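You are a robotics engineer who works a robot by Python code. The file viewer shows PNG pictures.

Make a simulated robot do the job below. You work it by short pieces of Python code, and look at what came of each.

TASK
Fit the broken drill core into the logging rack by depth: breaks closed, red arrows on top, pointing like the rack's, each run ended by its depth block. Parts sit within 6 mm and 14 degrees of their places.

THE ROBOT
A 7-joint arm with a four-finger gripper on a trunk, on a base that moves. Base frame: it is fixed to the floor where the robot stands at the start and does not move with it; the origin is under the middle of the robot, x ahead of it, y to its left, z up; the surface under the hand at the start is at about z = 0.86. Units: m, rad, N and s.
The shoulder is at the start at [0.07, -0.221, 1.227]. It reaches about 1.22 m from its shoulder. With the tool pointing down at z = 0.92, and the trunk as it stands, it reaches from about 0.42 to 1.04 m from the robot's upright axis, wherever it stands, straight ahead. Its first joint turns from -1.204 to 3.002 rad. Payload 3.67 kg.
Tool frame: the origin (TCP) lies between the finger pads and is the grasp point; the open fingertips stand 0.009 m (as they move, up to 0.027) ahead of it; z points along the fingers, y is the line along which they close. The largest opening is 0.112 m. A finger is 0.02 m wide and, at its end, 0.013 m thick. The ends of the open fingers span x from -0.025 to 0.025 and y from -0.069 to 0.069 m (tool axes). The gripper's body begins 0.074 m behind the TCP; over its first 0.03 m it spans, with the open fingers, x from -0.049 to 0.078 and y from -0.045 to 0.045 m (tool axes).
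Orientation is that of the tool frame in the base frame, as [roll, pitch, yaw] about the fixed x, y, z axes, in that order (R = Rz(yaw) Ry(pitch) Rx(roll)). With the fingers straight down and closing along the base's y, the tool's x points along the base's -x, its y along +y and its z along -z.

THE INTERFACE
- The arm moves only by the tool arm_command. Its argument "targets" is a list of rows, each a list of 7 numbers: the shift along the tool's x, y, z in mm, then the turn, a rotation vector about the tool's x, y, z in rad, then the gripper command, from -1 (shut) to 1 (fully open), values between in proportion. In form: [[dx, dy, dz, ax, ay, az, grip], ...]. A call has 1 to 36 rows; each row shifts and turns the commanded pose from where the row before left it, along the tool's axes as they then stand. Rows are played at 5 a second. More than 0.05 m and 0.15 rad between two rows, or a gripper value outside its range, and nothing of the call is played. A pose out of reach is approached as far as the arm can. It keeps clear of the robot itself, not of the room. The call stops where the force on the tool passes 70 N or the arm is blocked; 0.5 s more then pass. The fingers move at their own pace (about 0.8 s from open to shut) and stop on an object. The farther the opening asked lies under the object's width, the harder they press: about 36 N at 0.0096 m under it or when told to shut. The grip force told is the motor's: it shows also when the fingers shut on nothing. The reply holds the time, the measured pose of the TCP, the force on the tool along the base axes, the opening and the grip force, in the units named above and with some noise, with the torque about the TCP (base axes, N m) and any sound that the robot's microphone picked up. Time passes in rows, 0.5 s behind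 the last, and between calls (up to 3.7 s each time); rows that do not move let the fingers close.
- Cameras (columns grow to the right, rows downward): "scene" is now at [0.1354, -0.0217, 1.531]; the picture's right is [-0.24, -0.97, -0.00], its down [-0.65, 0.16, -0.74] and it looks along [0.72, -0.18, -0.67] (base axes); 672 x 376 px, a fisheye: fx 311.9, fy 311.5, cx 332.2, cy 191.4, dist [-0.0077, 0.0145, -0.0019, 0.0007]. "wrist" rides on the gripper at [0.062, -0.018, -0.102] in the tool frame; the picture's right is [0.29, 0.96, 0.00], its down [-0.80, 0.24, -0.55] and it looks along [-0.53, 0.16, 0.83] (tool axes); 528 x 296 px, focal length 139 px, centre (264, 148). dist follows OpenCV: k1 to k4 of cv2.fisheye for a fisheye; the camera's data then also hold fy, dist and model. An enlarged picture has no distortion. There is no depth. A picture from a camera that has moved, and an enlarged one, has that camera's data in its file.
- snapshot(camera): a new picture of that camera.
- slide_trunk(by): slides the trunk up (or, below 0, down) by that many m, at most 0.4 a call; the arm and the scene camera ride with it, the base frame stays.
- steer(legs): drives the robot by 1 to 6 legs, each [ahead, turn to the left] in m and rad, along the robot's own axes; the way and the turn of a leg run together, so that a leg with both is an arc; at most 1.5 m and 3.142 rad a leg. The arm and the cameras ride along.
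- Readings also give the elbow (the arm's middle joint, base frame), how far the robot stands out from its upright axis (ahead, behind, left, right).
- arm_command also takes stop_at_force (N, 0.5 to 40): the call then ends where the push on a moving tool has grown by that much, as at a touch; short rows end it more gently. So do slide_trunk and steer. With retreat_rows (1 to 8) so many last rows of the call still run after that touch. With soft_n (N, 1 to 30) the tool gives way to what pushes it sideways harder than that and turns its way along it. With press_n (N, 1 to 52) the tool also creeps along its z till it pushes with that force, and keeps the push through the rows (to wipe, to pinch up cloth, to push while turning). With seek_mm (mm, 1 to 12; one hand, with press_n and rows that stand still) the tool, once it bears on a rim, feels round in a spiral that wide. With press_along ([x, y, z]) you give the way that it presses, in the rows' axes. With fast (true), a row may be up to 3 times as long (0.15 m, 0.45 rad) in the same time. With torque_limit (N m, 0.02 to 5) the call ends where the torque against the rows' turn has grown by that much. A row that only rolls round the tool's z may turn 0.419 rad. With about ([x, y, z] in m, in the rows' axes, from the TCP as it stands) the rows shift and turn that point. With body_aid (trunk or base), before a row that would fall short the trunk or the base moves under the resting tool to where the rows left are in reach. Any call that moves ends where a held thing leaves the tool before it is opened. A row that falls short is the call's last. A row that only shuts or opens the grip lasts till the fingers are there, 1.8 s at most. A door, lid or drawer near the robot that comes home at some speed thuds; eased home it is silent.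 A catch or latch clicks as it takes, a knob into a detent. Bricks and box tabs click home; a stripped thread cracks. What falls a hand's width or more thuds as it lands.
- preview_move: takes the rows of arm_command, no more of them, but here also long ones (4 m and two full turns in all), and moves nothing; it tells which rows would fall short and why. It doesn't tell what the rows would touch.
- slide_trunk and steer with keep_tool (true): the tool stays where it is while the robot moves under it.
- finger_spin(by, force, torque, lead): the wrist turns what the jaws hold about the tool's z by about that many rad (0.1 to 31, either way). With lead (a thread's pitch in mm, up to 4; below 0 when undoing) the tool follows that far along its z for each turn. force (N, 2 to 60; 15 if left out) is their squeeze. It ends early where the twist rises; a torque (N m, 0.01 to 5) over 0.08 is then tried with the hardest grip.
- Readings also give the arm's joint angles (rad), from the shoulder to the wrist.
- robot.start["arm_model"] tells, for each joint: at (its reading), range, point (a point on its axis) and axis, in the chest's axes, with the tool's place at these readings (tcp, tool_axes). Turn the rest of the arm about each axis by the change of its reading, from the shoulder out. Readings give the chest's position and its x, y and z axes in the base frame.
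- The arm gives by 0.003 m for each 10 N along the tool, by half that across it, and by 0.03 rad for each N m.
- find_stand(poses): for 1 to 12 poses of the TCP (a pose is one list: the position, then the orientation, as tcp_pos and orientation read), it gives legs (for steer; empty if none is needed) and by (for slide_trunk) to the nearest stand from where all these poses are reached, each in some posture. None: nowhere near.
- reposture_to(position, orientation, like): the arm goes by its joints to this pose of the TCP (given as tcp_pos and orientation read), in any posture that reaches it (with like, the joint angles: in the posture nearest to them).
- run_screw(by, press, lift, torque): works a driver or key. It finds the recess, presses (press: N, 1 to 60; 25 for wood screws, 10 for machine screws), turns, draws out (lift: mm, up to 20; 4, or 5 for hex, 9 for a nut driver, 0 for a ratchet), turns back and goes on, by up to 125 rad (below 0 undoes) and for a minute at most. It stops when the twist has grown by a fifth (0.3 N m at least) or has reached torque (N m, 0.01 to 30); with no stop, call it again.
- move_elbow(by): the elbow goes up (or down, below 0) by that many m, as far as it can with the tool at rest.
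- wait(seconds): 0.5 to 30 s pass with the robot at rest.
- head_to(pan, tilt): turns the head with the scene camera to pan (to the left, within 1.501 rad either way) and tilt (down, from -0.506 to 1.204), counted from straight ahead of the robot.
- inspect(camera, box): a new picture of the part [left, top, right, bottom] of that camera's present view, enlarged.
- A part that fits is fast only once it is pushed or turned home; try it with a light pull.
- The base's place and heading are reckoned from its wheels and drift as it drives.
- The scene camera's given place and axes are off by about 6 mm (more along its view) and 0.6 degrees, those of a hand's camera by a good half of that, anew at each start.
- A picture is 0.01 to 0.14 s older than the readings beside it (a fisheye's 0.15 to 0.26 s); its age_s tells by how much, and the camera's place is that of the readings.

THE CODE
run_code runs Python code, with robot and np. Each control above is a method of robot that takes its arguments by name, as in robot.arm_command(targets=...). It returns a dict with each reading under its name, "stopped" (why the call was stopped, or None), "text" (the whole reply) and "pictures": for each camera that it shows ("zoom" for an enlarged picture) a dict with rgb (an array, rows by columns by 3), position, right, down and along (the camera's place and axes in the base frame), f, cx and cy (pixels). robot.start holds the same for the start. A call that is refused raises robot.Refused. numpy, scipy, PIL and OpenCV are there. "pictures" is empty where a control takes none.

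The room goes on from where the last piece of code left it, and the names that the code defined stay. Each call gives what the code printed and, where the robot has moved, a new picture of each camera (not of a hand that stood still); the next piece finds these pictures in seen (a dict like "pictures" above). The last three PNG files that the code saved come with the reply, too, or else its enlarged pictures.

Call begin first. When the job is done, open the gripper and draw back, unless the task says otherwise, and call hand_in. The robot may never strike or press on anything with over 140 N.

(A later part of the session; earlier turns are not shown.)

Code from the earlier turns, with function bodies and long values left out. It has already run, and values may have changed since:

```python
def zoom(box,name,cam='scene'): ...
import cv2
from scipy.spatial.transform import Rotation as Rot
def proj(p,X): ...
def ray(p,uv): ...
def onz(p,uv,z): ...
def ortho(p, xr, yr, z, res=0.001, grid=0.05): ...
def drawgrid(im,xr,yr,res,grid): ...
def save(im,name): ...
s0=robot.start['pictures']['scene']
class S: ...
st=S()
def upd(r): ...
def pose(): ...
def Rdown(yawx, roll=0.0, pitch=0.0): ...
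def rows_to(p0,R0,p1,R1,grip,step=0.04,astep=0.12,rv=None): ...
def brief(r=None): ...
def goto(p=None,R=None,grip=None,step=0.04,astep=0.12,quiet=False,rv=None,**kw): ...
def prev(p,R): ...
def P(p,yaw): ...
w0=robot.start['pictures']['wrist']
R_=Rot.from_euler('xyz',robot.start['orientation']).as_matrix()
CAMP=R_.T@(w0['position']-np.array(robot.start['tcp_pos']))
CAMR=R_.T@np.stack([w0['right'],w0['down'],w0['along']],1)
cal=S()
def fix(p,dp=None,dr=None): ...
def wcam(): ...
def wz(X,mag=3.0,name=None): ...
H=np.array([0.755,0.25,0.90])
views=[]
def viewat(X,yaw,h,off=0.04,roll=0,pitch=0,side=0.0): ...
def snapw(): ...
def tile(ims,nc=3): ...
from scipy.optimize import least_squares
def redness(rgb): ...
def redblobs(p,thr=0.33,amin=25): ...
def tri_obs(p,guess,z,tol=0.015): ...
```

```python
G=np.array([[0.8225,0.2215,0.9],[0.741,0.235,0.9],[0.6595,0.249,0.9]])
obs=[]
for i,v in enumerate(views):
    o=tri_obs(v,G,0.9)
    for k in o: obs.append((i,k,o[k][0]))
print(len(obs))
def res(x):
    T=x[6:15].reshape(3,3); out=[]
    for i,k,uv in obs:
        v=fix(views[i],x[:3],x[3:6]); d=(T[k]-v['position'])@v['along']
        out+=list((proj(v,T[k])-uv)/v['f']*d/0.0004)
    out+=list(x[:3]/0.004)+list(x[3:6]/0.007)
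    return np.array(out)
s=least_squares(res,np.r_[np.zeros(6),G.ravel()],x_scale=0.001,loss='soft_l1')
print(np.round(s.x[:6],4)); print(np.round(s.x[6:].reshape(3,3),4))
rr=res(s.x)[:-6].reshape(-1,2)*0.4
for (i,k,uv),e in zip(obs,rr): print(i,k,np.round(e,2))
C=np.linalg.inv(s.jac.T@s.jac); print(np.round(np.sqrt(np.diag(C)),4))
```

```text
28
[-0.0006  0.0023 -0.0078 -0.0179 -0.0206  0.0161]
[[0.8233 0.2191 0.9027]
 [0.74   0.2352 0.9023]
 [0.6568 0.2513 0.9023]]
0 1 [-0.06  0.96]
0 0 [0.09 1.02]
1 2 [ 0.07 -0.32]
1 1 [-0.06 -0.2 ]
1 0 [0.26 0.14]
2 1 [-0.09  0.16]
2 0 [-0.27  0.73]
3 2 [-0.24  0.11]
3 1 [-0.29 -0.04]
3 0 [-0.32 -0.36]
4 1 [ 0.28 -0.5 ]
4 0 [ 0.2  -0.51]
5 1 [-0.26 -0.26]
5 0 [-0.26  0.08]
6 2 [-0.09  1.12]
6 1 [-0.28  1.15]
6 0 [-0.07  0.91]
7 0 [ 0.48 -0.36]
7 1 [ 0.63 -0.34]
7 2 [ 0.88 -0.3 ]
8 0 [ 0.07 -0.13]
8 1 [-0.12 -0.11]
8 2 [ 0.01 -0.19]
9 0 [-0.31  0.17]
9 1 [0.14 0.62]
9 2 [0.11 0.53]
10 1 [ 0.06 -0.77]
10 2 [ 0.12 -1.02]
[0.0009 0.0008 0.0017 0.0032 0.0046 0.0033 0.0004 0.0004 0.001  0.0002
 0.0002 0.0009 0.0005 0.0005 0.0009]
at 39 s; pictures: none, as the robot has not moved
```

```python
cal.dp=s.x[:3].copy(); cal.dr=s.x[3:6].copy()
def virt(p,f=260,n=700):
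    q=dict(position=p['position'],right=np.array([0,-1.,0]),down=np.array([-1.,0,0]),along=np.array([0,0,-1.]),f=f,cx=n/2,cy=n/2)
    U,V=np.meshgrid(np.arange(n)+0.5,np.arange(n)+0.5)
    d=ray(q,np.stack([U,V],-1)); uv=(proj(p,p['position']+d)-0.5).astype(np.float32)
    q['rgb']=cv2.remap(p['rgb'],uv[...,0],uv[...,1],cv2.INTER_CUBIC)
    m=np.full(p['rgb'].shape[:2],255,np.uint8); m[:3]=0;m[-3:]=0;m[:,:3]=0;m[:,-3:]=0
    q['mask']=cv2.erode(cv2.remap(m,uv[...,0],uv[...,1],cv2.INTER_NEAREST),np.ones((7,7),np.uint8))
    return q
sift=cv2.SIFT_create(contrastThreshold=0.02,enable_precise_upscale=True)
def feats(v):
    q=virt(v); kp,de=sift.detectAndCompute(cv2.cvtColor(q['rgb'],cv2.COLOR_RGB2GRAY),q['mask'])
    pts=np.array([k.pt for k in kp])+0.5; ang=np.array([k.angle for k in kp])
    return proj(v,v['position']+ray(q,pts)),de,ang
def epi(va,vb,ua,ub):
    a=ray(va,ua); b=ray(vb,ub); t=vb['position']-va['position']; t=t/np.linalg.norm(t)
    n=np.cross(t,a); na=np.linalg.norm(n,axis=1); nb=np.linalg.norm(np.cross(t,b),axis=1)
    return (n*b).sum(1)/np.sqrt(na**2+nb**2)
V=[fix(v) for v in views]; F=[feats(v) for v in V]
bf=cv2.BFMatcher(); M=[]
for i in range(len(V)):
    for j in range(i+1,len(V)):
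        ms=[m for m,n in bf.knnMatch(F[i][1],F[j][1],k=2) if m.distance<0.7*n.distance]
        if not ms: continue
        ia=np.array([m.queryIdx for m in ms]); ib=np.array([m.trainIdx for m in ms])
        da=np.abs((F[i][2][ia]-F[j][2][ib]+180)%360-180)
        ua=F[i][0][ia]; ub=F[j][0][ib]
        ok=(np.abs(epi(V[i],V[j],ua,ub))<0.025)&(da<20)
        if ok.sum()>=5: M.append((i,j,ua[ok],ub[ok]))
print([(i,j,len(a)) for i,j,a,b in M])
nv=len(V)
def mk(x,i):
    v=fix(views[i],x[:3],x[3:6]); e=x[7+6*i:13+6*i]; Rr=Rot.from_rotvec(e[3:]).as_matrix()
    v['position']=v['position']+e[:3]
    for k in('right','down','along'): v[k]=Rr@v[k]
    v['f']=v['f']*(1+x[6]); return v
def res2(x,fs=1e-5):
    W=[mk(x,i) for i in range(nv)]; out=[]
    for i,j,a,b in M:
        e=epi(W[i],W[j],a,b)/0.0015
        out.append(np.sign(e)*np.sqrt(2*np.log1p(e*e/2))*0.6)
    T=x[-9:].reshape(3,3)
    for i,k,uv in obs: out.append((proj(W[i],T[k])-uv)/0.3)
    E=x[7:-9].reshape(-1,6)
    out+=[x[:3]/0.005,x[3:6]/0.01,[x[6]/fs],E[:,:3].ravel()/0.0004,E[:,3:].ravel()/0.002]
    return np.concatenate(out)
for fs in (1e-5,0.01):
    s2=least_squares(res2,np.r_[s.x[:6],0,np.zeros(6*nv),s.x[6:]],x_scale=0.001,args=(fs,),max_nfev=40)
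    print(np.round(s2.x[:7],4),s2.cost); print(np.round(np.sqrt(np.diag(np.linalg.inv(s2.jac.T@s2.jac)))[:7],4)); print(np.round(s2.x[-9:].reshape(3,3),4))
    print(np.round(s2.x[7:-9].reshape(-1,6)*1000,1))
    if fs<1e-4: s2a=s2
```

```text
[(0, 1, 49), (0, 2, 35), (0, 3, 18), (0, 4, 36), (0, 5, 78), (0, 6, 40), (0, 7, 48), (0, 8, 23), (0, 9, 29), (0, 10, 40), (1, 2, 78), (1, 3, 48), (1, 4, 46), (1, 5, 26), (1, 6, 33), (1, 7, 63), (1, 8, 39), (1, 9, 52), (1, 10, 50), (2, 3, 76), (2, 4, 42), (2, 5, 26), (2, 6, 26), (2, 7, 56), (2, 8, 58), (2, 9, 49), (2, 10, 48), (3, 4, 66), (3, 5, 43), (3, 6, 37), (3, 7, 35), (3, 8, 32), (3, 9, 52), (3, 10, 40), (4, 5, 50), (4, 6, 57), (4, 7, 37), (4, 8, 44), (4, 9, 65), (4, 10, 35), (5, 6, 56), (5, 7, 64), (5, 8, 27), (5, 9, 35), (5, 10, 23), (6, 7, 80), (6, 8, 85), (6, 9, 84), (6, 10, 73), (7, 8, 203), (7, 9, 158), (7, 10, 149), (8, 9, 62), (8, 10, 70), (9, 10, 202)]
[-0.0035  0.0031 -0.0042 -0.0085 -0.0028  0.0073  0.    ] 248.6875070879641
[0.0002 0.0009 0.0015 0.0008 0.0018 0.0023 0.    ]
[[0.8234 0.2203 0.9007]
 [0.7403 0.2349 0.9006]
 [0.6573 0.2496 0.9009]]
[[ 0.5  0.3  0.3 -0.9 -1.6  0.5]
 [-0.2 -0.2  0.2  1.1 -1.1 -0.8]
 [-0.2  0.   0.3 -0.4 -0.  -1.1]
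 [-0.3 -0.2 -0.2 -0.1  2.6  0. ]
 [-0.   0.3 -0.4  2.1 -0.4  1.4]
 [ 0.1 -0.1  0.1  0.3 -0.5 -0.1]
 [ 0.2  0.2 -0.1  0.3 -1.  -1.7]
 [-0.5 -0.8 -0.4  1.   0.5  0.3]
 [ 0.   0.1  0.1 -3.7 -0.7 -0.7]
 [ 0.1  0.4  0.2  1.3  2.   0.9]
 [ 0.4 -0.2  0.  -0.6 -0.7 -0.3]]
[-0.0036  0.0032 -0.0044 -0.0082 -0.0026  0.0072  0.0013] 248.18589012148564
[0.0002 0.0009 0.0015 0.0009 0.0018 0.0023 0.0013]
[[0.8234 0.2203 0.9008]
 [0.7403 0.2349 0.9008]
 [0.6573 0.2496 0.901 ]]
[[ 0.5  0.3  0.2 -0.8 -1.6  0.6]
 [-0.2 -0.2  0.2  1.1 -1.1 -0.8]
 [-0.2  0.   0.3 -0.6  0.2 -1. ]
 [-0.3 -0.2 -0.2 -0.3  2.7  0.1]
 [ 0.   0.3 -0.5  2.1 -0.3  1.4]
 [ 0.1 -0.1  0.1  0.3 -0.4 -0.2]
 [ 0.2  0.2 -0.2  0.4 -0.9 -1.7]
 [-0.5 -0.8 -0.4  1.1  0.6  0.3]
 [ 0.   0.1  0.1 -3.6 -0.6 -0.8]
 [ 0.   0.5  0.2  1.1  1.7  0.9]
 [ 0.4 -0.2 -0.  -0.6 -0.9 -0.4]]
at 39 s; pictures: none, as the robot has not moved
```

```python
cal.dp=s2a.x[:3].copy(); cal.dr=s2a.x[3:6].copy()
V=[mk(s2a.x,i) for i in range(nv)]
TRI=s2a.x[-9:].reshape(3,3)
class Fr:
    # frame with u along heading a (rad), v = 90 deg to the left of u, z up; origin o (z=0)
    def __init__(s,o,a): s.o=np.array([o[0],o[1],0.]); s.a=a; s.R=Rot.from_rotvec([0,0,a]).as_matrix()
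    def w(s,q): return s.o+np.asarray(q,float)@s.R.T
    def l(s,p): return (np.asarray(p,float)-s.o)@s.R
def orthoF(p,fr,ur,vr,z,res=0.0005,grid=0.01,lab=2):
    us=np.arange(ur[0],ur[1],res)+res/2; vs=np.arange(vr[1],vr[0],-res)-res/2
    U,Vv=np.meshgrid(us,vs)
    Z=z(U,Vv) if callable(z) else np.full_like(U,z)
    uv=(proj(p,fr.w(np.stack([U,Vv,Z],-1)))-0.5).astype(np.float32)
    im=cv2.remap(p['rgb'],uv[...,0],uv[...,1],cv2.INTER_CUBIC)
    if grid:
        ov=im.copy()
        ku=range(int(np.ceil(ur[0]/grid)),int(np.floor(ur[1]/grid))+1); kv=range(int(np.ceil(vr[0]/grid)),int(np.floor(vr[1]/grid))+1)
        for k in ku:
            c=int((k*grid-ur[0])/res); cv2.line(ov,(c,0),(c,im.shape[0]),(0,255,255) if k else (0,255,0),1)
        for k in kv:
            r=int((vr[1]-k*grid)/res); cv2.line(ov,(0,r),(im.shape[1],r),(0,255,255) if k else (0,255,0),1)
        im=cv2.addWeighted(im,0.8,ov,0.2,0)
        for k in ku:
            if k%lab==0: cv2.putText(im,'%d'%round(k*grid*1000),(int((k*grid-ur[0])/res)+1,10),cv2.FONT_HERSHEY_SIMPLEX,0.35,(255,255,0),1,cv2.LINE_AA)
        for k in kv:
            if k%lab==0: cv2.putText(im,'%d'%round(k*grid*1000),(0,int((vr[1]-k*grid)/res)-2),cv2.FONT_HERSHEY_SIMPLEX,0.35,(255,255,0),1,cv2.LINE_AA)
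    return im
d=TRI[0]-TRI[2]
tf=Fr(TRI.mean(0),np.arctan2(d[1],d[0])-np.pi/2)
print(np.degrees(tf.a))
save(tile([orthoF(V[i],tf,(-0.04,0.08),(-0.13,0.17),0.9007,0.0003) for i in (1,7,8)]),'a')
```

```text
-100.00496776340837
at 39 s; pictures: a.png
```

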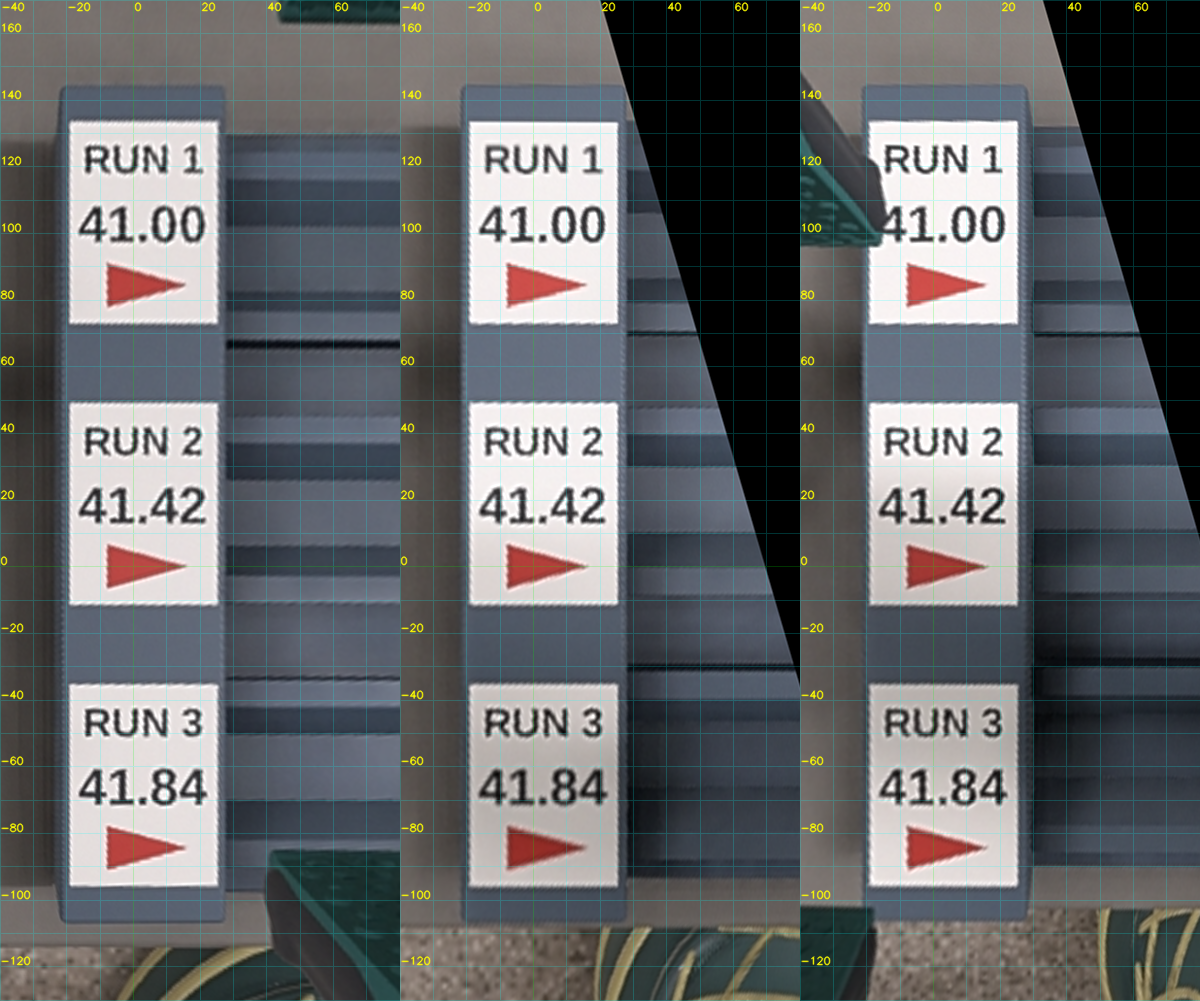

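```python
rk=Fr(tf.w([0.028,0.0189,0]),tf.a)
TRI_L=rk.l(TRI); print(TRI_L)
LANE={1:0.0843,2:0.0,3:-0.0843}
def yawof(R): return np.arctan2(R[1,0],R[0,0])
goto(rk.w([0.2,0,1.06]),Rdown(np.radians(-100)))
r=upd(robot.move_elbow(by=0.3)); print(r['elbow'],r['joint angles'])
lv=[]
for v in (0.12,0.0,-0.1):
    goto(rk.w([0.33,v,1.0]),Rdown(np.radians(-100)),quiet=True); upd(robot.wait(seconds=0.6)); brief(); print(st.r['elbow'],st.r['joint angles'])
    lv.append(wz(rk.w([0.39,0,0.875]),1.6))
    print(rk.l(lv[-1]['position']))
save(tile([orthoF(p,rk,(0.35,0.48),(-0.14,0.14),0.9007,0.0003) for p in lv]),'a')
save(tile([p['rgb'] for p in lv]),'b')
```

```text
[[-0.02802135  0.06549133  0.90067688]
 [-0.02795729 -0.01893818  0.90061647]
 [-0.02802135 -0.10325315  0.90088699]]
t 42.5 tcp [0.7183 0.0058 1.0616] yawx -99.9 z [ 0.004  0.001 -1.   ] F [0.1, -0.3, 0.5] w 0.112 gf 0.1 stop None
[0.4131, -0.1653, 1.6129] [2.489, -0.082, 0.384, 1.773, -0.257, -0.745, -0.853]
t 48.0 tcp [ 0.8137 -0.1432  0.9949] yawx -100.3 z [-0.001  0.005 -1.   ] F [0.5, 0.4, -0.3] w 0.112 gf 0.1 stop None
[0.4769, -0.2624, 1.5429] [2.309, 0.093, 0.25, 1.607, -0.354, -0.757, -1.026]
[0.39299217 0.14113315 1.10451426]
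t 50.4 tcp [ 0.6936 -0.1197  1.0047] yawx -99.8 z [-0.004 -0.    -1.   ] F [0.4, -0.5, -0.1] w 0.112 gf 0.2 stop None
[0.4197, -0.2369, 1.6049] [2.466, 0.045, 0.244, 1.922, -0.339, -0.599, -0.951]
[0.38887069 0.01958703 1.11179263]
t 52.2 tcp [ 0.6001 -0.1012  0.999 ] yawx -100.4 z [-0.001 -0.001 -1.   ] F [0.0, 0.0, -0.2] w 0.112 gf 0.0 stop None
[0.3861, -0.2107, 1.6366] [2.56, -0.003, 0.264, 2.142, -0.326, -0.459, -0.873]
[ 0.38739795 -0.0771469   1.10880289]
at 52 s; pictures: scene, wrist, a.png, b.png
```

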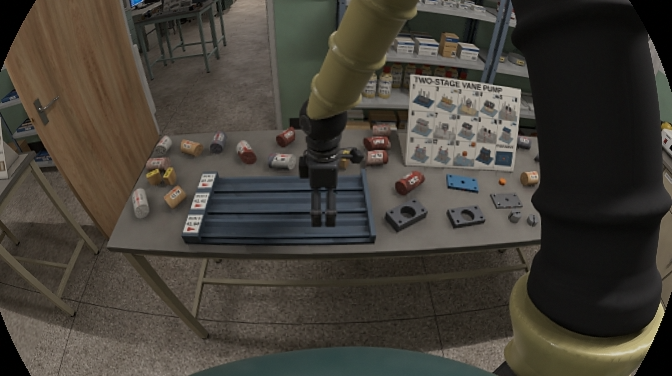

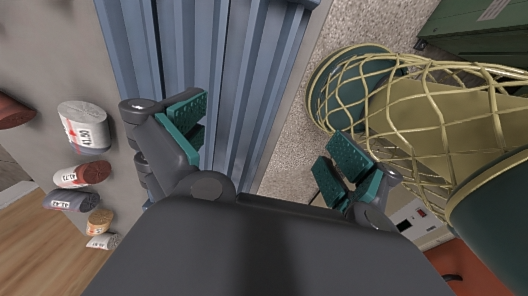

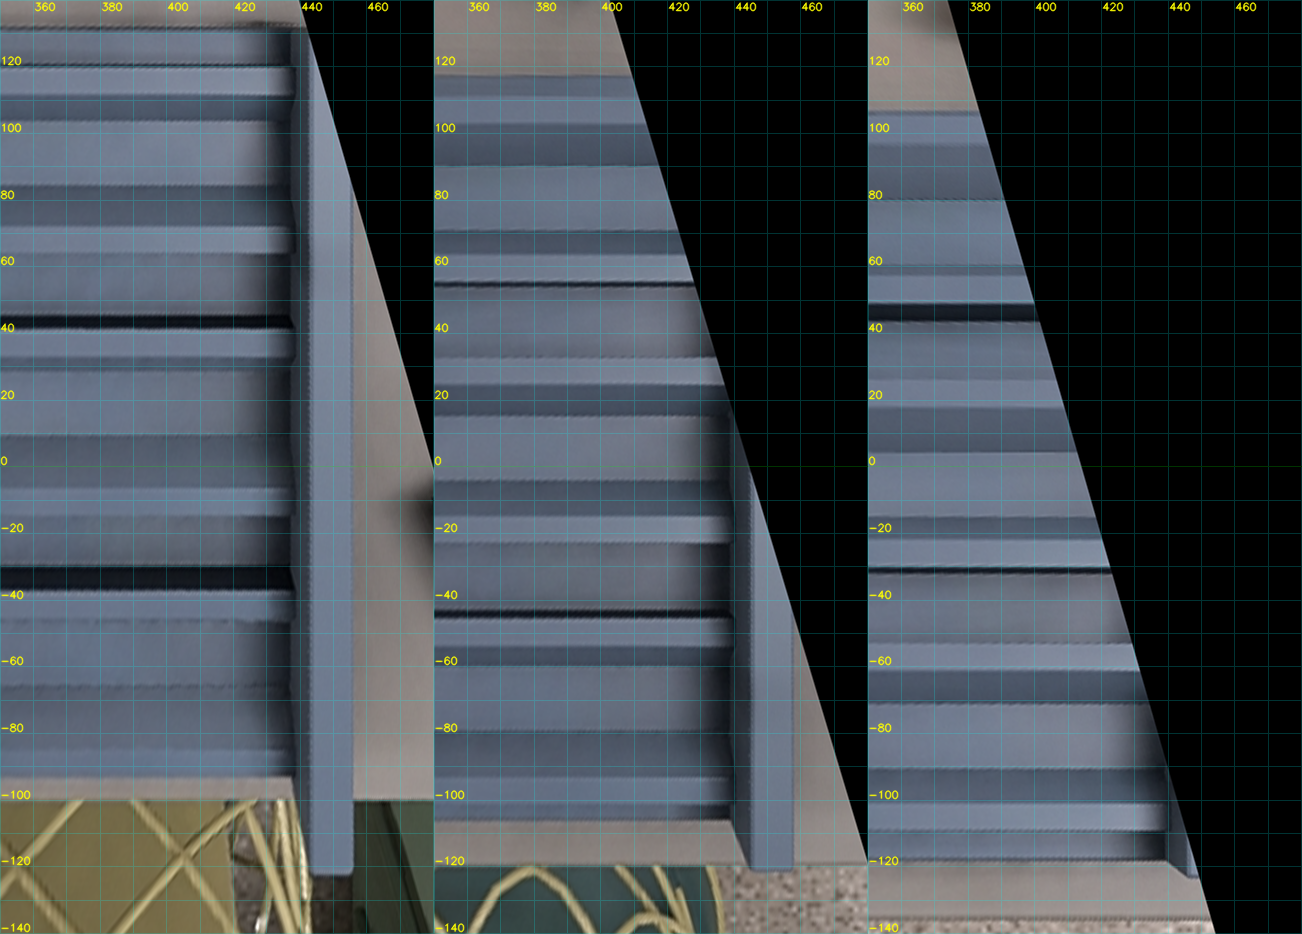

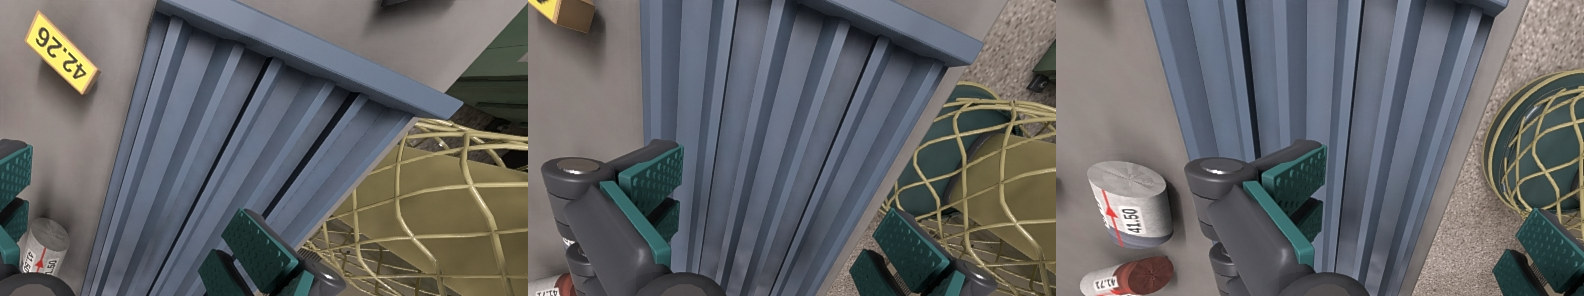

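```python
goto([0.55,-0.12,1.18],Rdown(np.radians(-150)))
r=upd(robot.steer(legs=[[0,-1.19],[0.30,0],[0,1.02]])); print(r['text'])
upd(robot.head_to(pan=-0.15,tilt=0.85))
```

```text
t 55.0 tcp [ 0.5505 -0.125   1.1822] yawx -149.7 z [ 0.001  0.002 -1.   ] F [-0.2, 0.0, 0.7] w 0.112 gf 0.0 stop None
time_s: 63.1
tcp_pos: [0.6191, -0.517, 1.1813]
orientation: [3.139, 0.0, -2.819]
contact_force: [-0.2, 0.2, -0.3]
torque: [-0.02, -0.01, -0.08]
width: 0.112
gripper_force: 0.1
joint angles: [2.96, -0.054, 0.185, 2.192, 0.028, -0.761, -0.356]
elbow: [0.2629, -0.5064, 1.7246]
trunk travel left (down, up): [-0.67, 0.17]
robot x, y, heading: [0.1084, -0.285, -0.209]
stands out: [0.613, 0.28, 0.3, 0.3]
chest position: [0.1066, -0.2813, 1.2214]
chest axes: [[0.9789, -0.2046, -0.0001], [0.2046, 0.9789, 0.0003], [0.0, -0.0003, 1.0]]
head pan, tilt: [-0.202, 0.799]
at 64 s; pictures: scene, wrist
```

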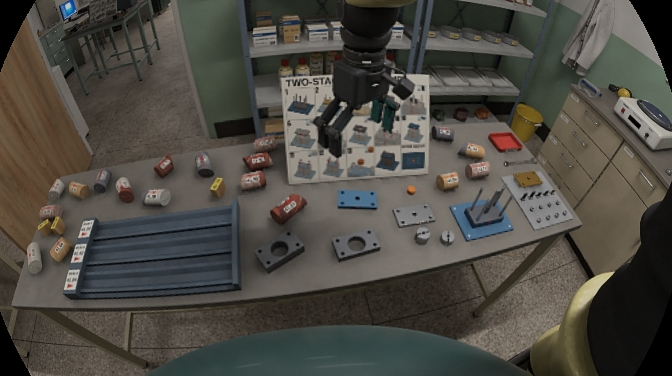

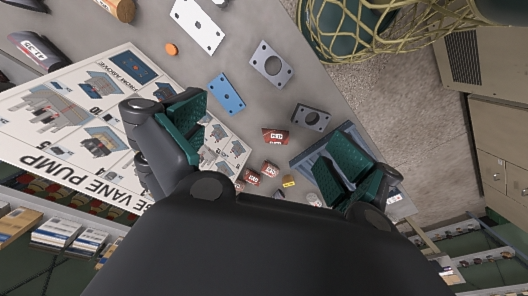

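```python
def tri(obsl):
    A=np.zeros((3,3)); b=np.zeros(3)
    for p,uv in obsl:
        d=ray(p,np.array(uv,float)); Mx=np.eye(3)-np.outer(d,d); A+=Mx; b+=Mx@p['position']
    X=np.linalg.solve(A,b)
    return X,[round(float(np.linalg.norm(np.cross(X-p['position'],ray(p,np.array(uv,float))))),4) for p,uv in obsl]
s1=seen['scene']
for a,b in [((396,95),(278,76)),((507,105),(429,74)),((393,185),(288,183)),((501,185),(427,174))]:
    print(tri([(s0,a),(s1,b)]))
z1=zoom([410,110,540,240],'z1')
save(ortho(s1,(0.35,1.05),(-1.25,-0.3),0.884,0.001,0.05),'top')
```

```text
(array([ 0.99731346, -0.44963184,  1.11494738]), [0.006, 0.006])
(array([ 0.92697324, -0.89908519,  1.08835809]), [0.0022, 0.0022])
(array([ 0.86346774, -0.41644854,  0.83641156]), [0.002, 0.002])
(array([ 0.75963263, -0.83673106,  0.83293517]), [0.0032, 0.0032])
z1 (672, 672, 3) {'position': array([ 0.2313, -0.3212,  1.5159]), 'right': array([-3.485e-01, -9.373e-01, -2.000e-04]), 'down': array([-0.7052,  0.2623, -0.6587]), 'along': array([ 0.6174, -0.2294, -0.7524]), 'f': 1212.0, 'cx': -309.3, 'cy': 415.4, 'age_s': 0.216}
at 64 s; pictures: z1.png, top.png
```

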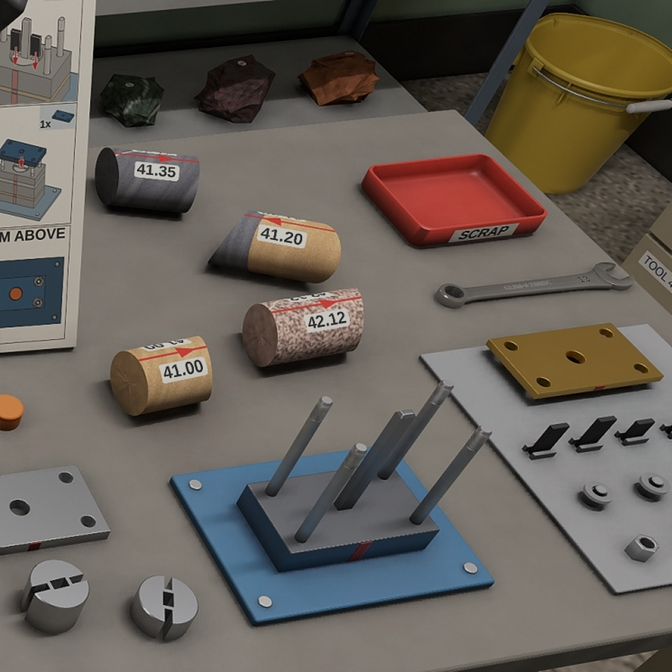

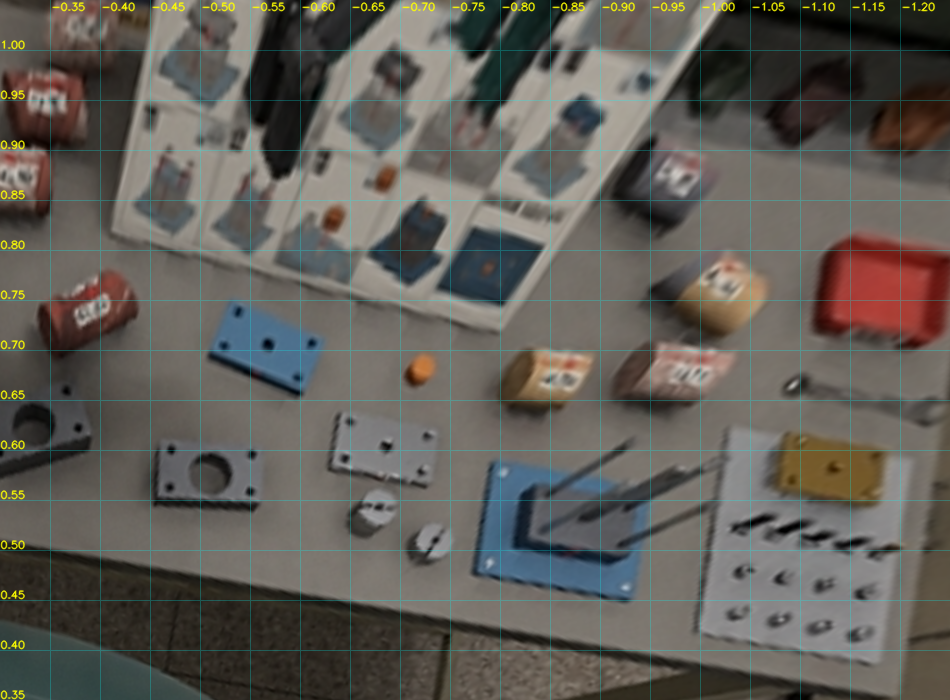

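```python
def settle(p,R,tol=0.0012,n=2,**kw):
    for i in range(n):
        p0,R0=pose()
        if np.linalg.norm(p0-p)<tol and np.linalg.norm(Rot.from_matrix(R0.T@R).as_rotvec())<0.008: break
        goto(p,R,quiet=True,**kw)
def camover(X,yaw,zt,dx=0.0,dy=0.0):
    # put the wrist camera over X (shifted dx,dy along tool x,y), TCP at height zt
    R=Rdown(np.radians(yaw)); p=np.array([X[0],X[1],0])-R@np.array([CAMP[0]-dx,CAMP[1]-dy,0]); p[2]=zt
    return p,R
def info(): print('elbow',st.r['elbow'],'q',st.r['joint angles'])
goto([0.62,-0.85,1.18],Rdown(np.radians(-100))); info()
gv=[]
for X in [(0.66,-0.93),(0.76,-1.02)]:
    p,R=camover(X,-100,1.08)
    goto(p,R); upd(robot.wait(seconds=0.6)); info()
    gv.append(snapw()); gv.append(wz([0.74,-0.92,0.89],1.5))
save(tile([g['rgb'] for g in gv],2),'a')
```

```text
t 67.1 tcp [ 0.6203 -0.8518  1.1802] yawx -100.0 z [-0.006 -0.006 -1.   ] F [0.0, 0.7, 0.1] w 0.112 gf 0.0 stop None
elbow [0.2066, -0.8071, 1.646] q [2.909, 0.546, -0.08, 1.946, -0.628, -0.988, -1.445]
t 68.8 tcp [ 0.6529 -0.8654  1.0799] yawx -100.0 z [ 0.006  0.003 -1.   ] F [0.6, 0.0, 0.8] w 0.112 gf 0.0 stop None
elbow [0.2804, -0.8313, 1.6059] q [2.719, 0.565, -0.066, 1.916, -0.672, -0.822, -1.429]
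t 70.7 tcp [ 0.7525 -0.9523  1.0822] yawx -100.1 z [ 0.002  0.006 -1.   ] F [-0.5, -0.3, -0.3] w 0.112 gf 0.1 stop None
elbow [0.3486, -0.8579, 1.5443] q [2.506, 0.602, 0.044, 1.545, -0.613, -0.979, -1.58]
at 71 s; pictures: scene, wrist, a.png
```

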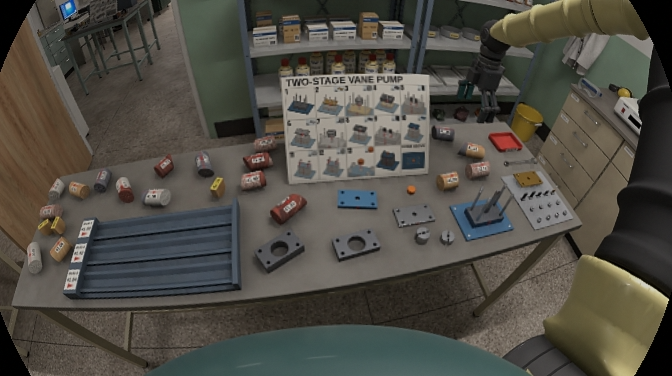

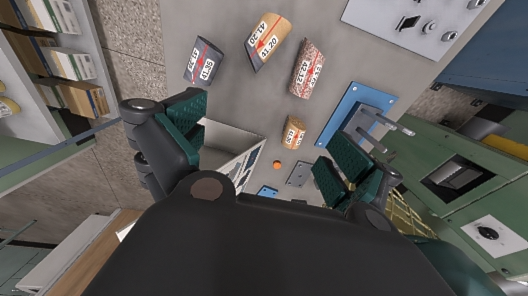

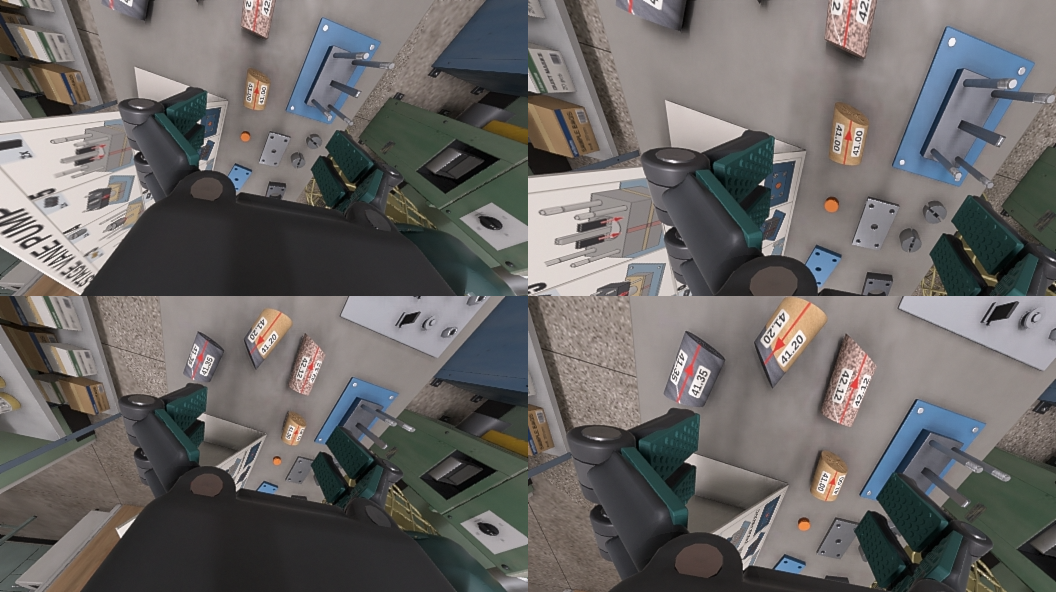

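```python
g=gv[3]
for n,uv in dict(a4100=(301,181),a4212=(320,85),a4120=(261,40),a4135=(166,73)).items(): print(n,onz(g,np.array(uv,float),0.9))
print('card base corners',onz(gv[1],np.array([[138,101],[277,150]],float),0.865))
c0=onz(g,np.array((301,181.)),0.9)
pv=[]
for dy in (-0.05,0.0,0.07):
    p,R=camover(c0,-85,1.04,0.035,dy)
    goto(p,R,quiet=True); upd(robot.wait(seconds=0.6)); brief()
    pv.append(wz(c0,4.5))
save(tile([g['rgb'] for g in pv],3),'a')
f0=Fr(c0,np.radians(-85))
save(tile([orthoF(p,f0,(-0.055,0.055),(-0.045,0.045),0.889,0.0002) for p in pv]),'b')
for p in pv: print(f0.l(p['position']))
```

```text
a4100 [ 0.6773361  -0.87121968  0.9       ]
a4212 [ 0.68447442 -1.00271751  0.9       ]
a4120 [ 0.76079571 -1.0376694   0.9       ]
a4135 [ 0.86855515 -0.99514294  0.9       ]
card base corners [[ 0.92138404 -0.87702189  0.865     ]
 [ 0.73748324 -0.83226888  0.865     ]]
t 73.1 tcp [ 0.7063 -0.8408  1.0375] yawx -85.0 z [-0.001 -0.004 -1.   ] F [-0.8, 0.7, -0.1] w 0.112 gf 0.1 stop None
t 75.3 tcp [ 0.6555 -0.8471  1.0405] yawx -85.1 z [-0.003 -0.002 -1.   ] F [0.0, -0.5, -1.7] w 0.112 gf 0.0 stop None
t 76.7 tcp [ 0.5852 -0.8535  1.0412] yawx -84.6 z [ 0.005  0.006 -1.   ] F [-0.6, 0.0, 0.5] w 0.112 gf 0.1 stop None
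[0.03239398 0.0533444  1.14630291]
[0.0349134  0.00274184 1.14800301]
[ 0.03569161 -0.06755047  1.14833823]
at 77 s; pictures: scene, wrist, a.png, b.png
```

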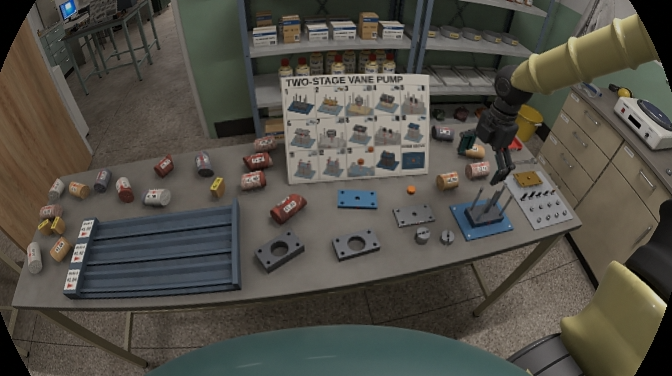

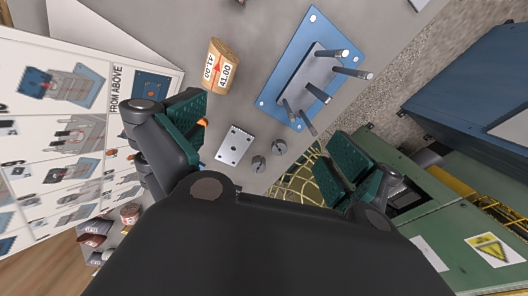

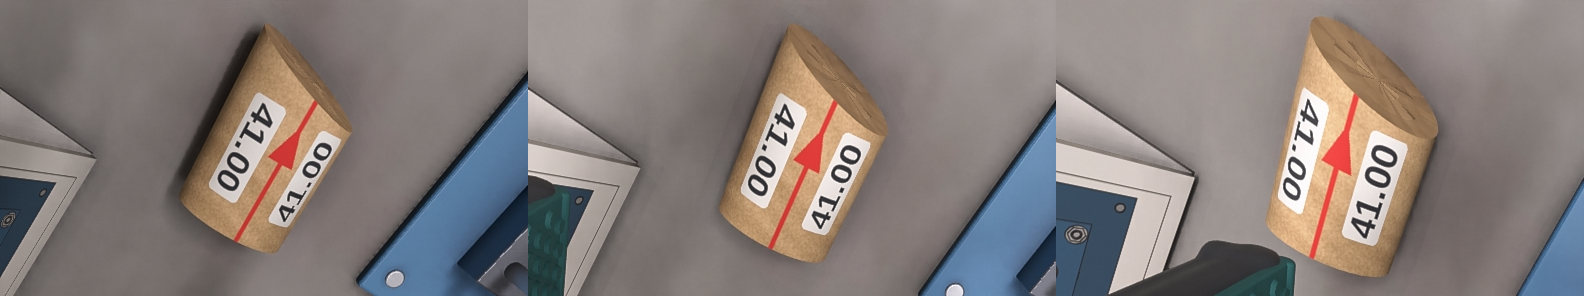

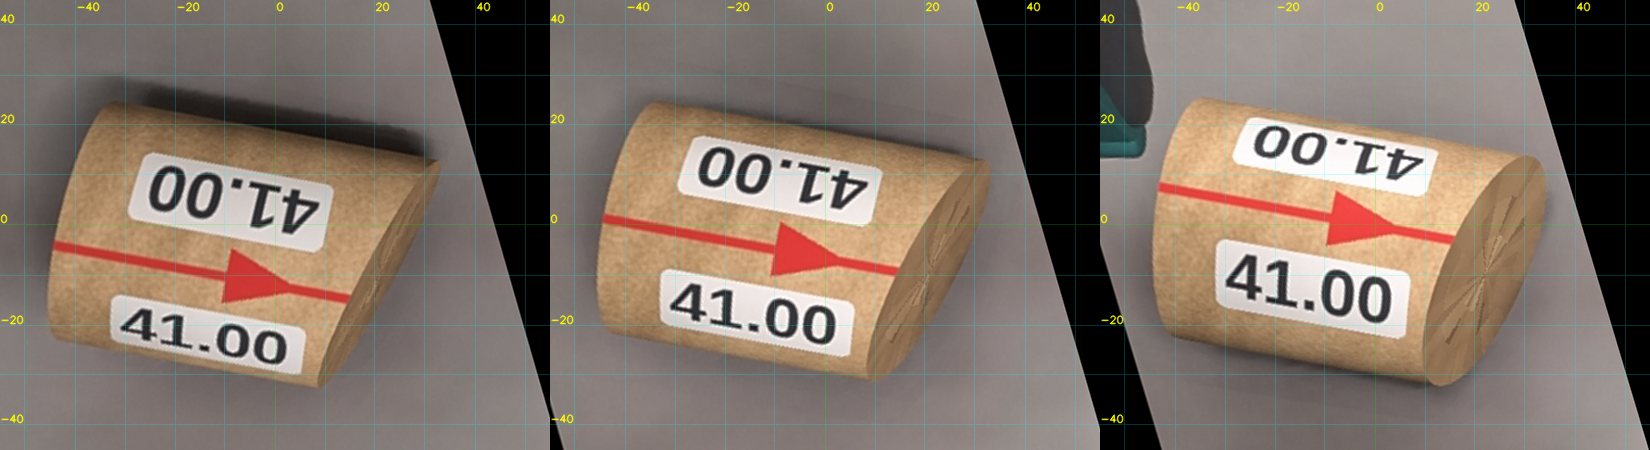

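```python
from scipy import ndimage as ndi
RC=0.0238; ZT=0.889
def samp(p,X,img=None):
    uv=(proj(p,X)-0.5).astype(np.float32)
    return cv2.remap(p['rgb'].astype(np.float32) if img is None else img,uv[...,0],uv[...,1],cv2.INTER_LINEAR,borderValue=0)
def redmap(p):
    f=p['rgb'].astype(np.float32); return (f[...,0]-0.5*(f[...,1]+f[...,2])-np.abs(f[...,1]-f[...,2])).astype(np.float32)
def find_line(p,c,a,ztop,da=25,ul=0.028,vr=0.022):
    rm=redmap(p); best=None
    for span,stp in((da,1.5),(1.5,0.15)):
        a0=a if best is None else best[1]; best=None
        for aa in a0+np.radians(np.arange(-span,span+1e-6,stp)):
            fr=Fr(c,aa); us=np.arange(-ul,ul,0.0005); vs=np.arange(-vr,vr,0.0001)
            U,Vv=np.meshgrid(us,vs); I=samp(p,fr.w(np.stack([U,Vv,np.full_like(U,ztop)],-1)),rm)
            I=ndi.gaussian_filter1d(I,4,axis=0)
            rid=np.clip(I-np.maximum(np.roll(I,20,0),np.roll(I,-20,0)),0,None); sc=rid.mean(1); sc[:20]=0; sc[-20:]=0
            k=np.argmax(sc)
            if best is None or sc[k]>best[0]: best=(sc[k],aa,vs[k])
    return best
def circ_hit(cv_,cz,dv,dz,v0,z0,r):
    o=np.array([cv_-v0,cz-z0]); d=np.array([dv,dz]); d=d/np.linalg.norm(d); b=o@d; q=b*b-(o@o-r*r)
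    t=-b-np.sqrt(max(q,0)); h=o+t*d; return np.arctan2(h[0],h[1])
def cylpts(fr,zc,U,TH,r=None):
    r=r or RC
    return fr.w(np.stack([U,r*np.sin(TH),zc+r*np.cos(TH)],-1))
def line_extent(p,fr,zc,roll):
    us=np.arange(-0.07,0.07,0.0002); th=roll+np.radians(np.arange(-25,25.1,0.5))
    U,TH=np.meshgrid(us,th); I=samp(p,cylpts(fr,zc,U,TH),redmap(p))
    mid=I[48:53].mean(0); i0=len(us)//2
    ref=np.percentile(mid[i0-90:i0+90],50); bg=np.percentile(np.r_[I[38:41,i0-90:i0-50].ravel(),I[60:63,i0-90:i0-50].ravel()],60)
    thr=(ref+bg)/2; on=ndi.binary_closing(mid>thr,np.ones(5))
    lab,_=ndi.label(on); k=np.bincount(lab[i0-50:i0+50][lab[i0-50:i0+50]>0]).argmax(); idx=np.where(lab==k)[0]
    wid=(I[26:75]>thr).sum(0)*(lab==k); wid=ndi.uniform_filter1d(wid.astype(float),3)
    dw=np.zeros_like(wid); dw[4:-4]=wid[8:]-wid[:-8]; dw[:idx[0]+25]=0; dw[idx[-1]-25:]=0
    kb=np.argmax(np.abs(dw))
    return us[idx[0]],us[idx[-1]],us[kb],np.sign(dw[kb])
def fit_piece(p,c,a,zc=None,da=25,v0=None,verbose=True):
    zc=zc or ZT
    sc,a,vl=find_line(p,c,a,zc+RC,da)
    fr=Fr(c,a); cu,cv_,cz=fr.l(p['position'])
    us=np.arange(-0.016,0.016,0.0005); vs=np.arange(-0.055,0.055,0.0001)
    U,Vv=np.meshgrid(us,vs); I=samp(p,fr.w(np.stack([U,Vv,np.full_like(U,zc)],-1)))
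    L=np.log(I+20); ch=np.stack([L[...,0]-L[...,1],L[...,2]-L[...,1]],-1)*3
    Ff=np.concatenate([L.mean(-1,keepdims=True),ch],-1).mean(1)
    g=np.linalg.norm(ndi.gaussian_filter1d(Ff,3,axis=0,order=1),axis=1)
    best=None
    for vc in np.arange(vl-0.018,vl+0.018,0.0001):
        D=np.hypot(vc-cv_,cz-zc); ph=np.arctan2(vc-cv_,cz-zc)
        for r in (RC-0.0003,RC,RC+0.0003):
            al=np.arcsin(r/D); e=cv_+(cz-zc)*np.tan([ph-al,ph+al]); ge=np.interp(e,vs,g)
            s_=np.sqrt(ge).sum()
            if best is None or s_>best[0]: best=(s_,vc,r)
    vc=best[1] if v0 is None else v0
    roll=circ_hit(cv_,cz,vl-cv_,zc+RC-cz,vc,zc,RC)
    fr=Fr(fr.w([0,vc,0]),a)
    u0,u1,ub,sg=line_extent(p,fr,zc,roll)
    fr=Fr(fr.w([ub,0,0]),a); u0-=ub;u1-=ub
    if sg<0: fr=Fr(fr.o,a+np.pi); roll=-roll; u0,u1=-u1,-u0
    fr=Fr(fr.o,(fr.a+np.pi)%(2*np.pi)-np.pi)
    o=dict(fr=fr,roll=roll,u0=u0,u1=u1,zc=zc,r=best[2],view=p)
    if verbose: print('c',np.round(fr.o[:2],4),'head %.1f roll %.1f line %.1f..%.1f r %.1f sc %.0f'%(np.degrees(fr.a),np.degrees(roll),u0*1e3,u1*1e3,best[2]*1e3,sc))
    return o
def show_piece(o,p=None,res=0.00025):
    p=p or o['view']; fr=o['fr']; zc=o['zc']; ur=(-0.065,0.065); vr=(-0.042,0.042)
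    im=orthoF(p,fr,ur,vr,zc,res)
    def px(X):
        q=fr.l(onz(p,proj(p,X),zc)); return (int(round((q[0]-ur[0])/res-0.5)),int(round((vr[1]-q[1])/res-0.5)))
    cu,cv_,cz=fr.l(p['position']); D=np.hypot(cv_,cz-zc); ph=np.arctan2(cv_,cz-zc); al=np.arccos(RC/D)
    for th in(ph-al,ph+al):
        for u in np.arange(-0.05,0.05,0.008):
            cv2.line(im,px(cylpts(fr,zc,np.array(u),np.array(th))),px(cylpts(fr,zc,np.array(u+0.003),np.array(th))),(0,255,0),1)
    for u in(o['u0'],0.0,o['u1']):
        cv2.drawMarker(im,px(cylpts(fr,zc,np.array(u),np.array(o['roll']))),(0,0,255),cv2.MARKER_CROSS,12,1)
    return im
oo=[fit_piece(p,c0,np.radians(-85)) for p in pv]
save(tile([show_piece(o) for o in oo]),'a')
```

```text
c [ 0.6725 -0.8656] head -95.3 roll -0.2 line -31.4..22.8 r 23.8 sc 70
c [ 0.6728 -0.8654] head -95.3 roll -0.2 line -31.2..22.8 r 23.8 sc 78
c [ 0.6721 -0.8665] head -95.3 roll -0.2 line -31.2..22.8 r 23.5 sc 89
at 77 s; pictures: a.png
```

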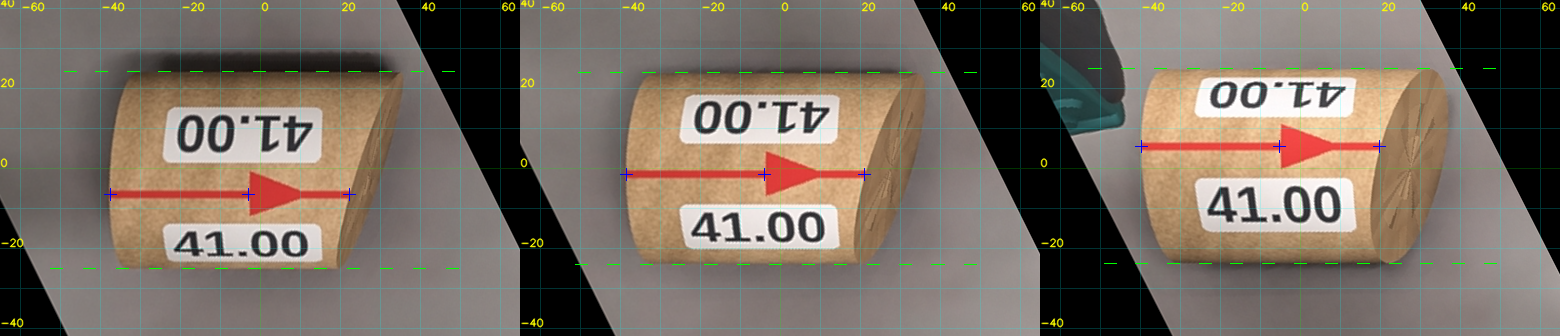

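```python
PC={'41.00':oo[1]}
def look_piece(c,a,yaw,zt=1.04,dy=0.0,dx=0.03,zc=None,mag=4.0,da=25):
    c=np.array([c[0],c[1],(zc or ZT)+0.01])
    p,R=camover(c,yaw,zt,dx,dy)
    goto(p,R,quiet=True); upd(robot.wait(seconds=0.5))
    return fit_piece(wz(c,mag),c,np.radians(a),zc,da)
PC['42.12']=look_piece((0.684,-1.003),-95,-95); info()
PC['41.20']=look_piece((0.761,-1.038),-120,-110); info()
PC['41.35']=look_piece((0.868,-0.995),-105,-100,zt=1.06); info()
save(tile([show_piece(PC[k]) for k in('42.12','41.20','41.35')]),'a')
```

```text
c [ 0.6805 -0.9981] head -97.3 roll -0.2 line -41.6..33.4 r 23.8 sc 85
elbow [0.288, -0.8866, 1.5509] q [2.611, 0.682, -0.077, 1.724, -0.723, -0.876, -1.639]
Traceback (most recent call last):
  File "code20", line 9, in <module>
    PC['41.20']=look_piece((0.761,-1.038),-120,-110); info()
                ~~~~~~~~~~^^^^^^^^^^^^^^^^^^^^^^^^^^
  File "code20", line 7, in look_piece
    return fit_piece(wz(c,mag),c,np.radians(a),zc,da)
  File "code19", line 57, in fit_piece
    u0,u1,ub,sg=line_extent(p,fr,zc,roll)
                ~~~~~~~~~~~^^^^^^^^^^^^^^
  File "code19", line 33, in line_extent
    lab,_=ndi.label(on); k=np.bincount(lab[i0-50:i0+50][lab[i0-50:i0+50]>0]).argmax(); idx=np.where(lab==k)[0]
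                           ~~~~~~~~~~~~~~~~~~~~~~~~~~~~~~~~~~~~~~~~~~~~~~~~~~~~~~~~^^
ValueError: attempt to get argmax of an empty sequence
at 80 s; pictures: scene, wrist, 106_zoom.png, 109_zoom.png
```

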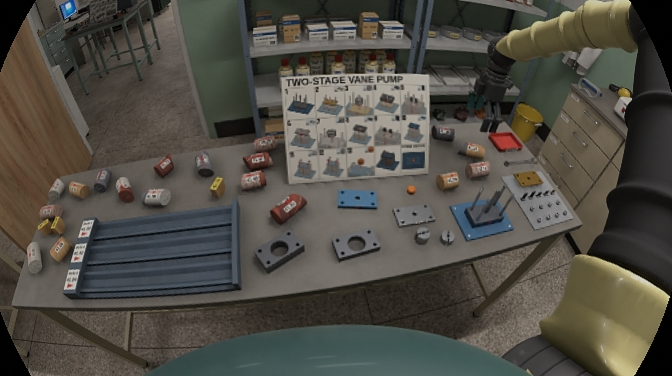

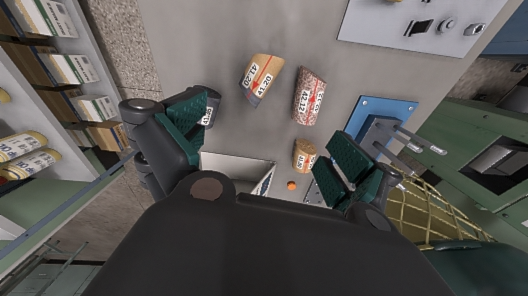

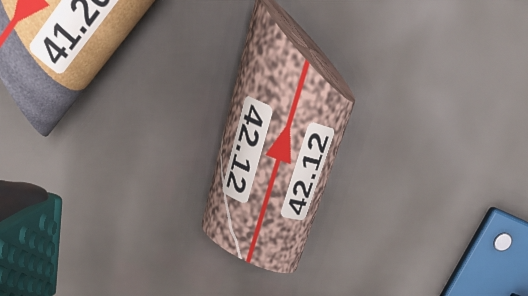

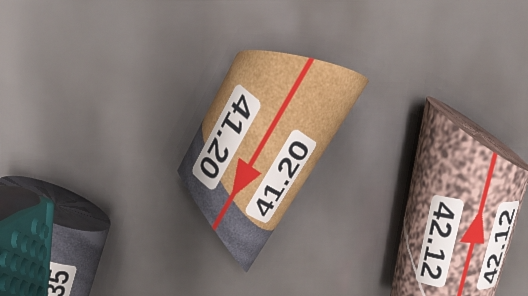

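```python
def line_extent(p,fr,zc,roll):
    us=np.arange(-0.07,0.07,0.0002); th=roll+np.radians(np.arange(-25,25.1,0.5))
    U,TH=np.meshgrid(us,th); I=samp(p,cylpts(fr,zc,U,TH),redmap(p))
    mid=I[48:53].mean(0); i0=len(us)//2
    ref=np.percentile(mid[i0-90:i0+90],50); bg=np.percentile(np.r_[I[36:40,i0-100:i0+100].ravel(),I[61:65,i0-100:i0+100].ravel()],60)
    thr=0.55*ref+0.45*bg; on=ndi.binary_closing(mid>thr,np.ones(5))
    lab,_=ndi.label(on); k=np.bincount(lab[i0-50:i0+50][lab[i0-50:i0+50]>0]).argmax(); idx=np.where(lab==k)[0]
    wid=(I[26:75]>thr).sum(0)*(lab==k); wid=ndi.uniform_filter1d(wid.astype(float),3)
    dw=np.zeros_like(wid); dw[4:-4]=wid[8:]-wid[:-8]; dw[:idx[0]+25]=0; dw[idx[-1]-25:]=0
    kb=np.argmax(np.abs(dw))
    return us[idx[0]],us[idx[-1]],us[kb],np.sign(dw[kb])
PC['41.20']=look_piece((0.761,-1.038),-120,-110); info()
PC['41.35']=look_piece((0.868,-0.995),-105,-100,zt=1.06); info()
save(tile([show_piece(PC[k]) for k in('42.12','41.20','41.35')]),'a')
```

```text
c [ 0.768  -1.0315] head 53.0 roll -0.2 line -40.6..27.8 r 23.5 sc 96
elbow [0.3671, -0.8665, 1.5178] q [2.429, 0.614, 0.003, 1.466, -0.578, -0.946, -1.489]
c [ 0.8715 -0.9873] head -119.5 roll -0.2 line -36.2..32.8 r 23.5 sc 100
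elbow [0.4343, -0.8382, 1.4878] q [2.283, 0.529, 0.162, 1.264, -0.539, -1.054, -1.623]
at 83 s; pictures: scene, wrist, a.png
```

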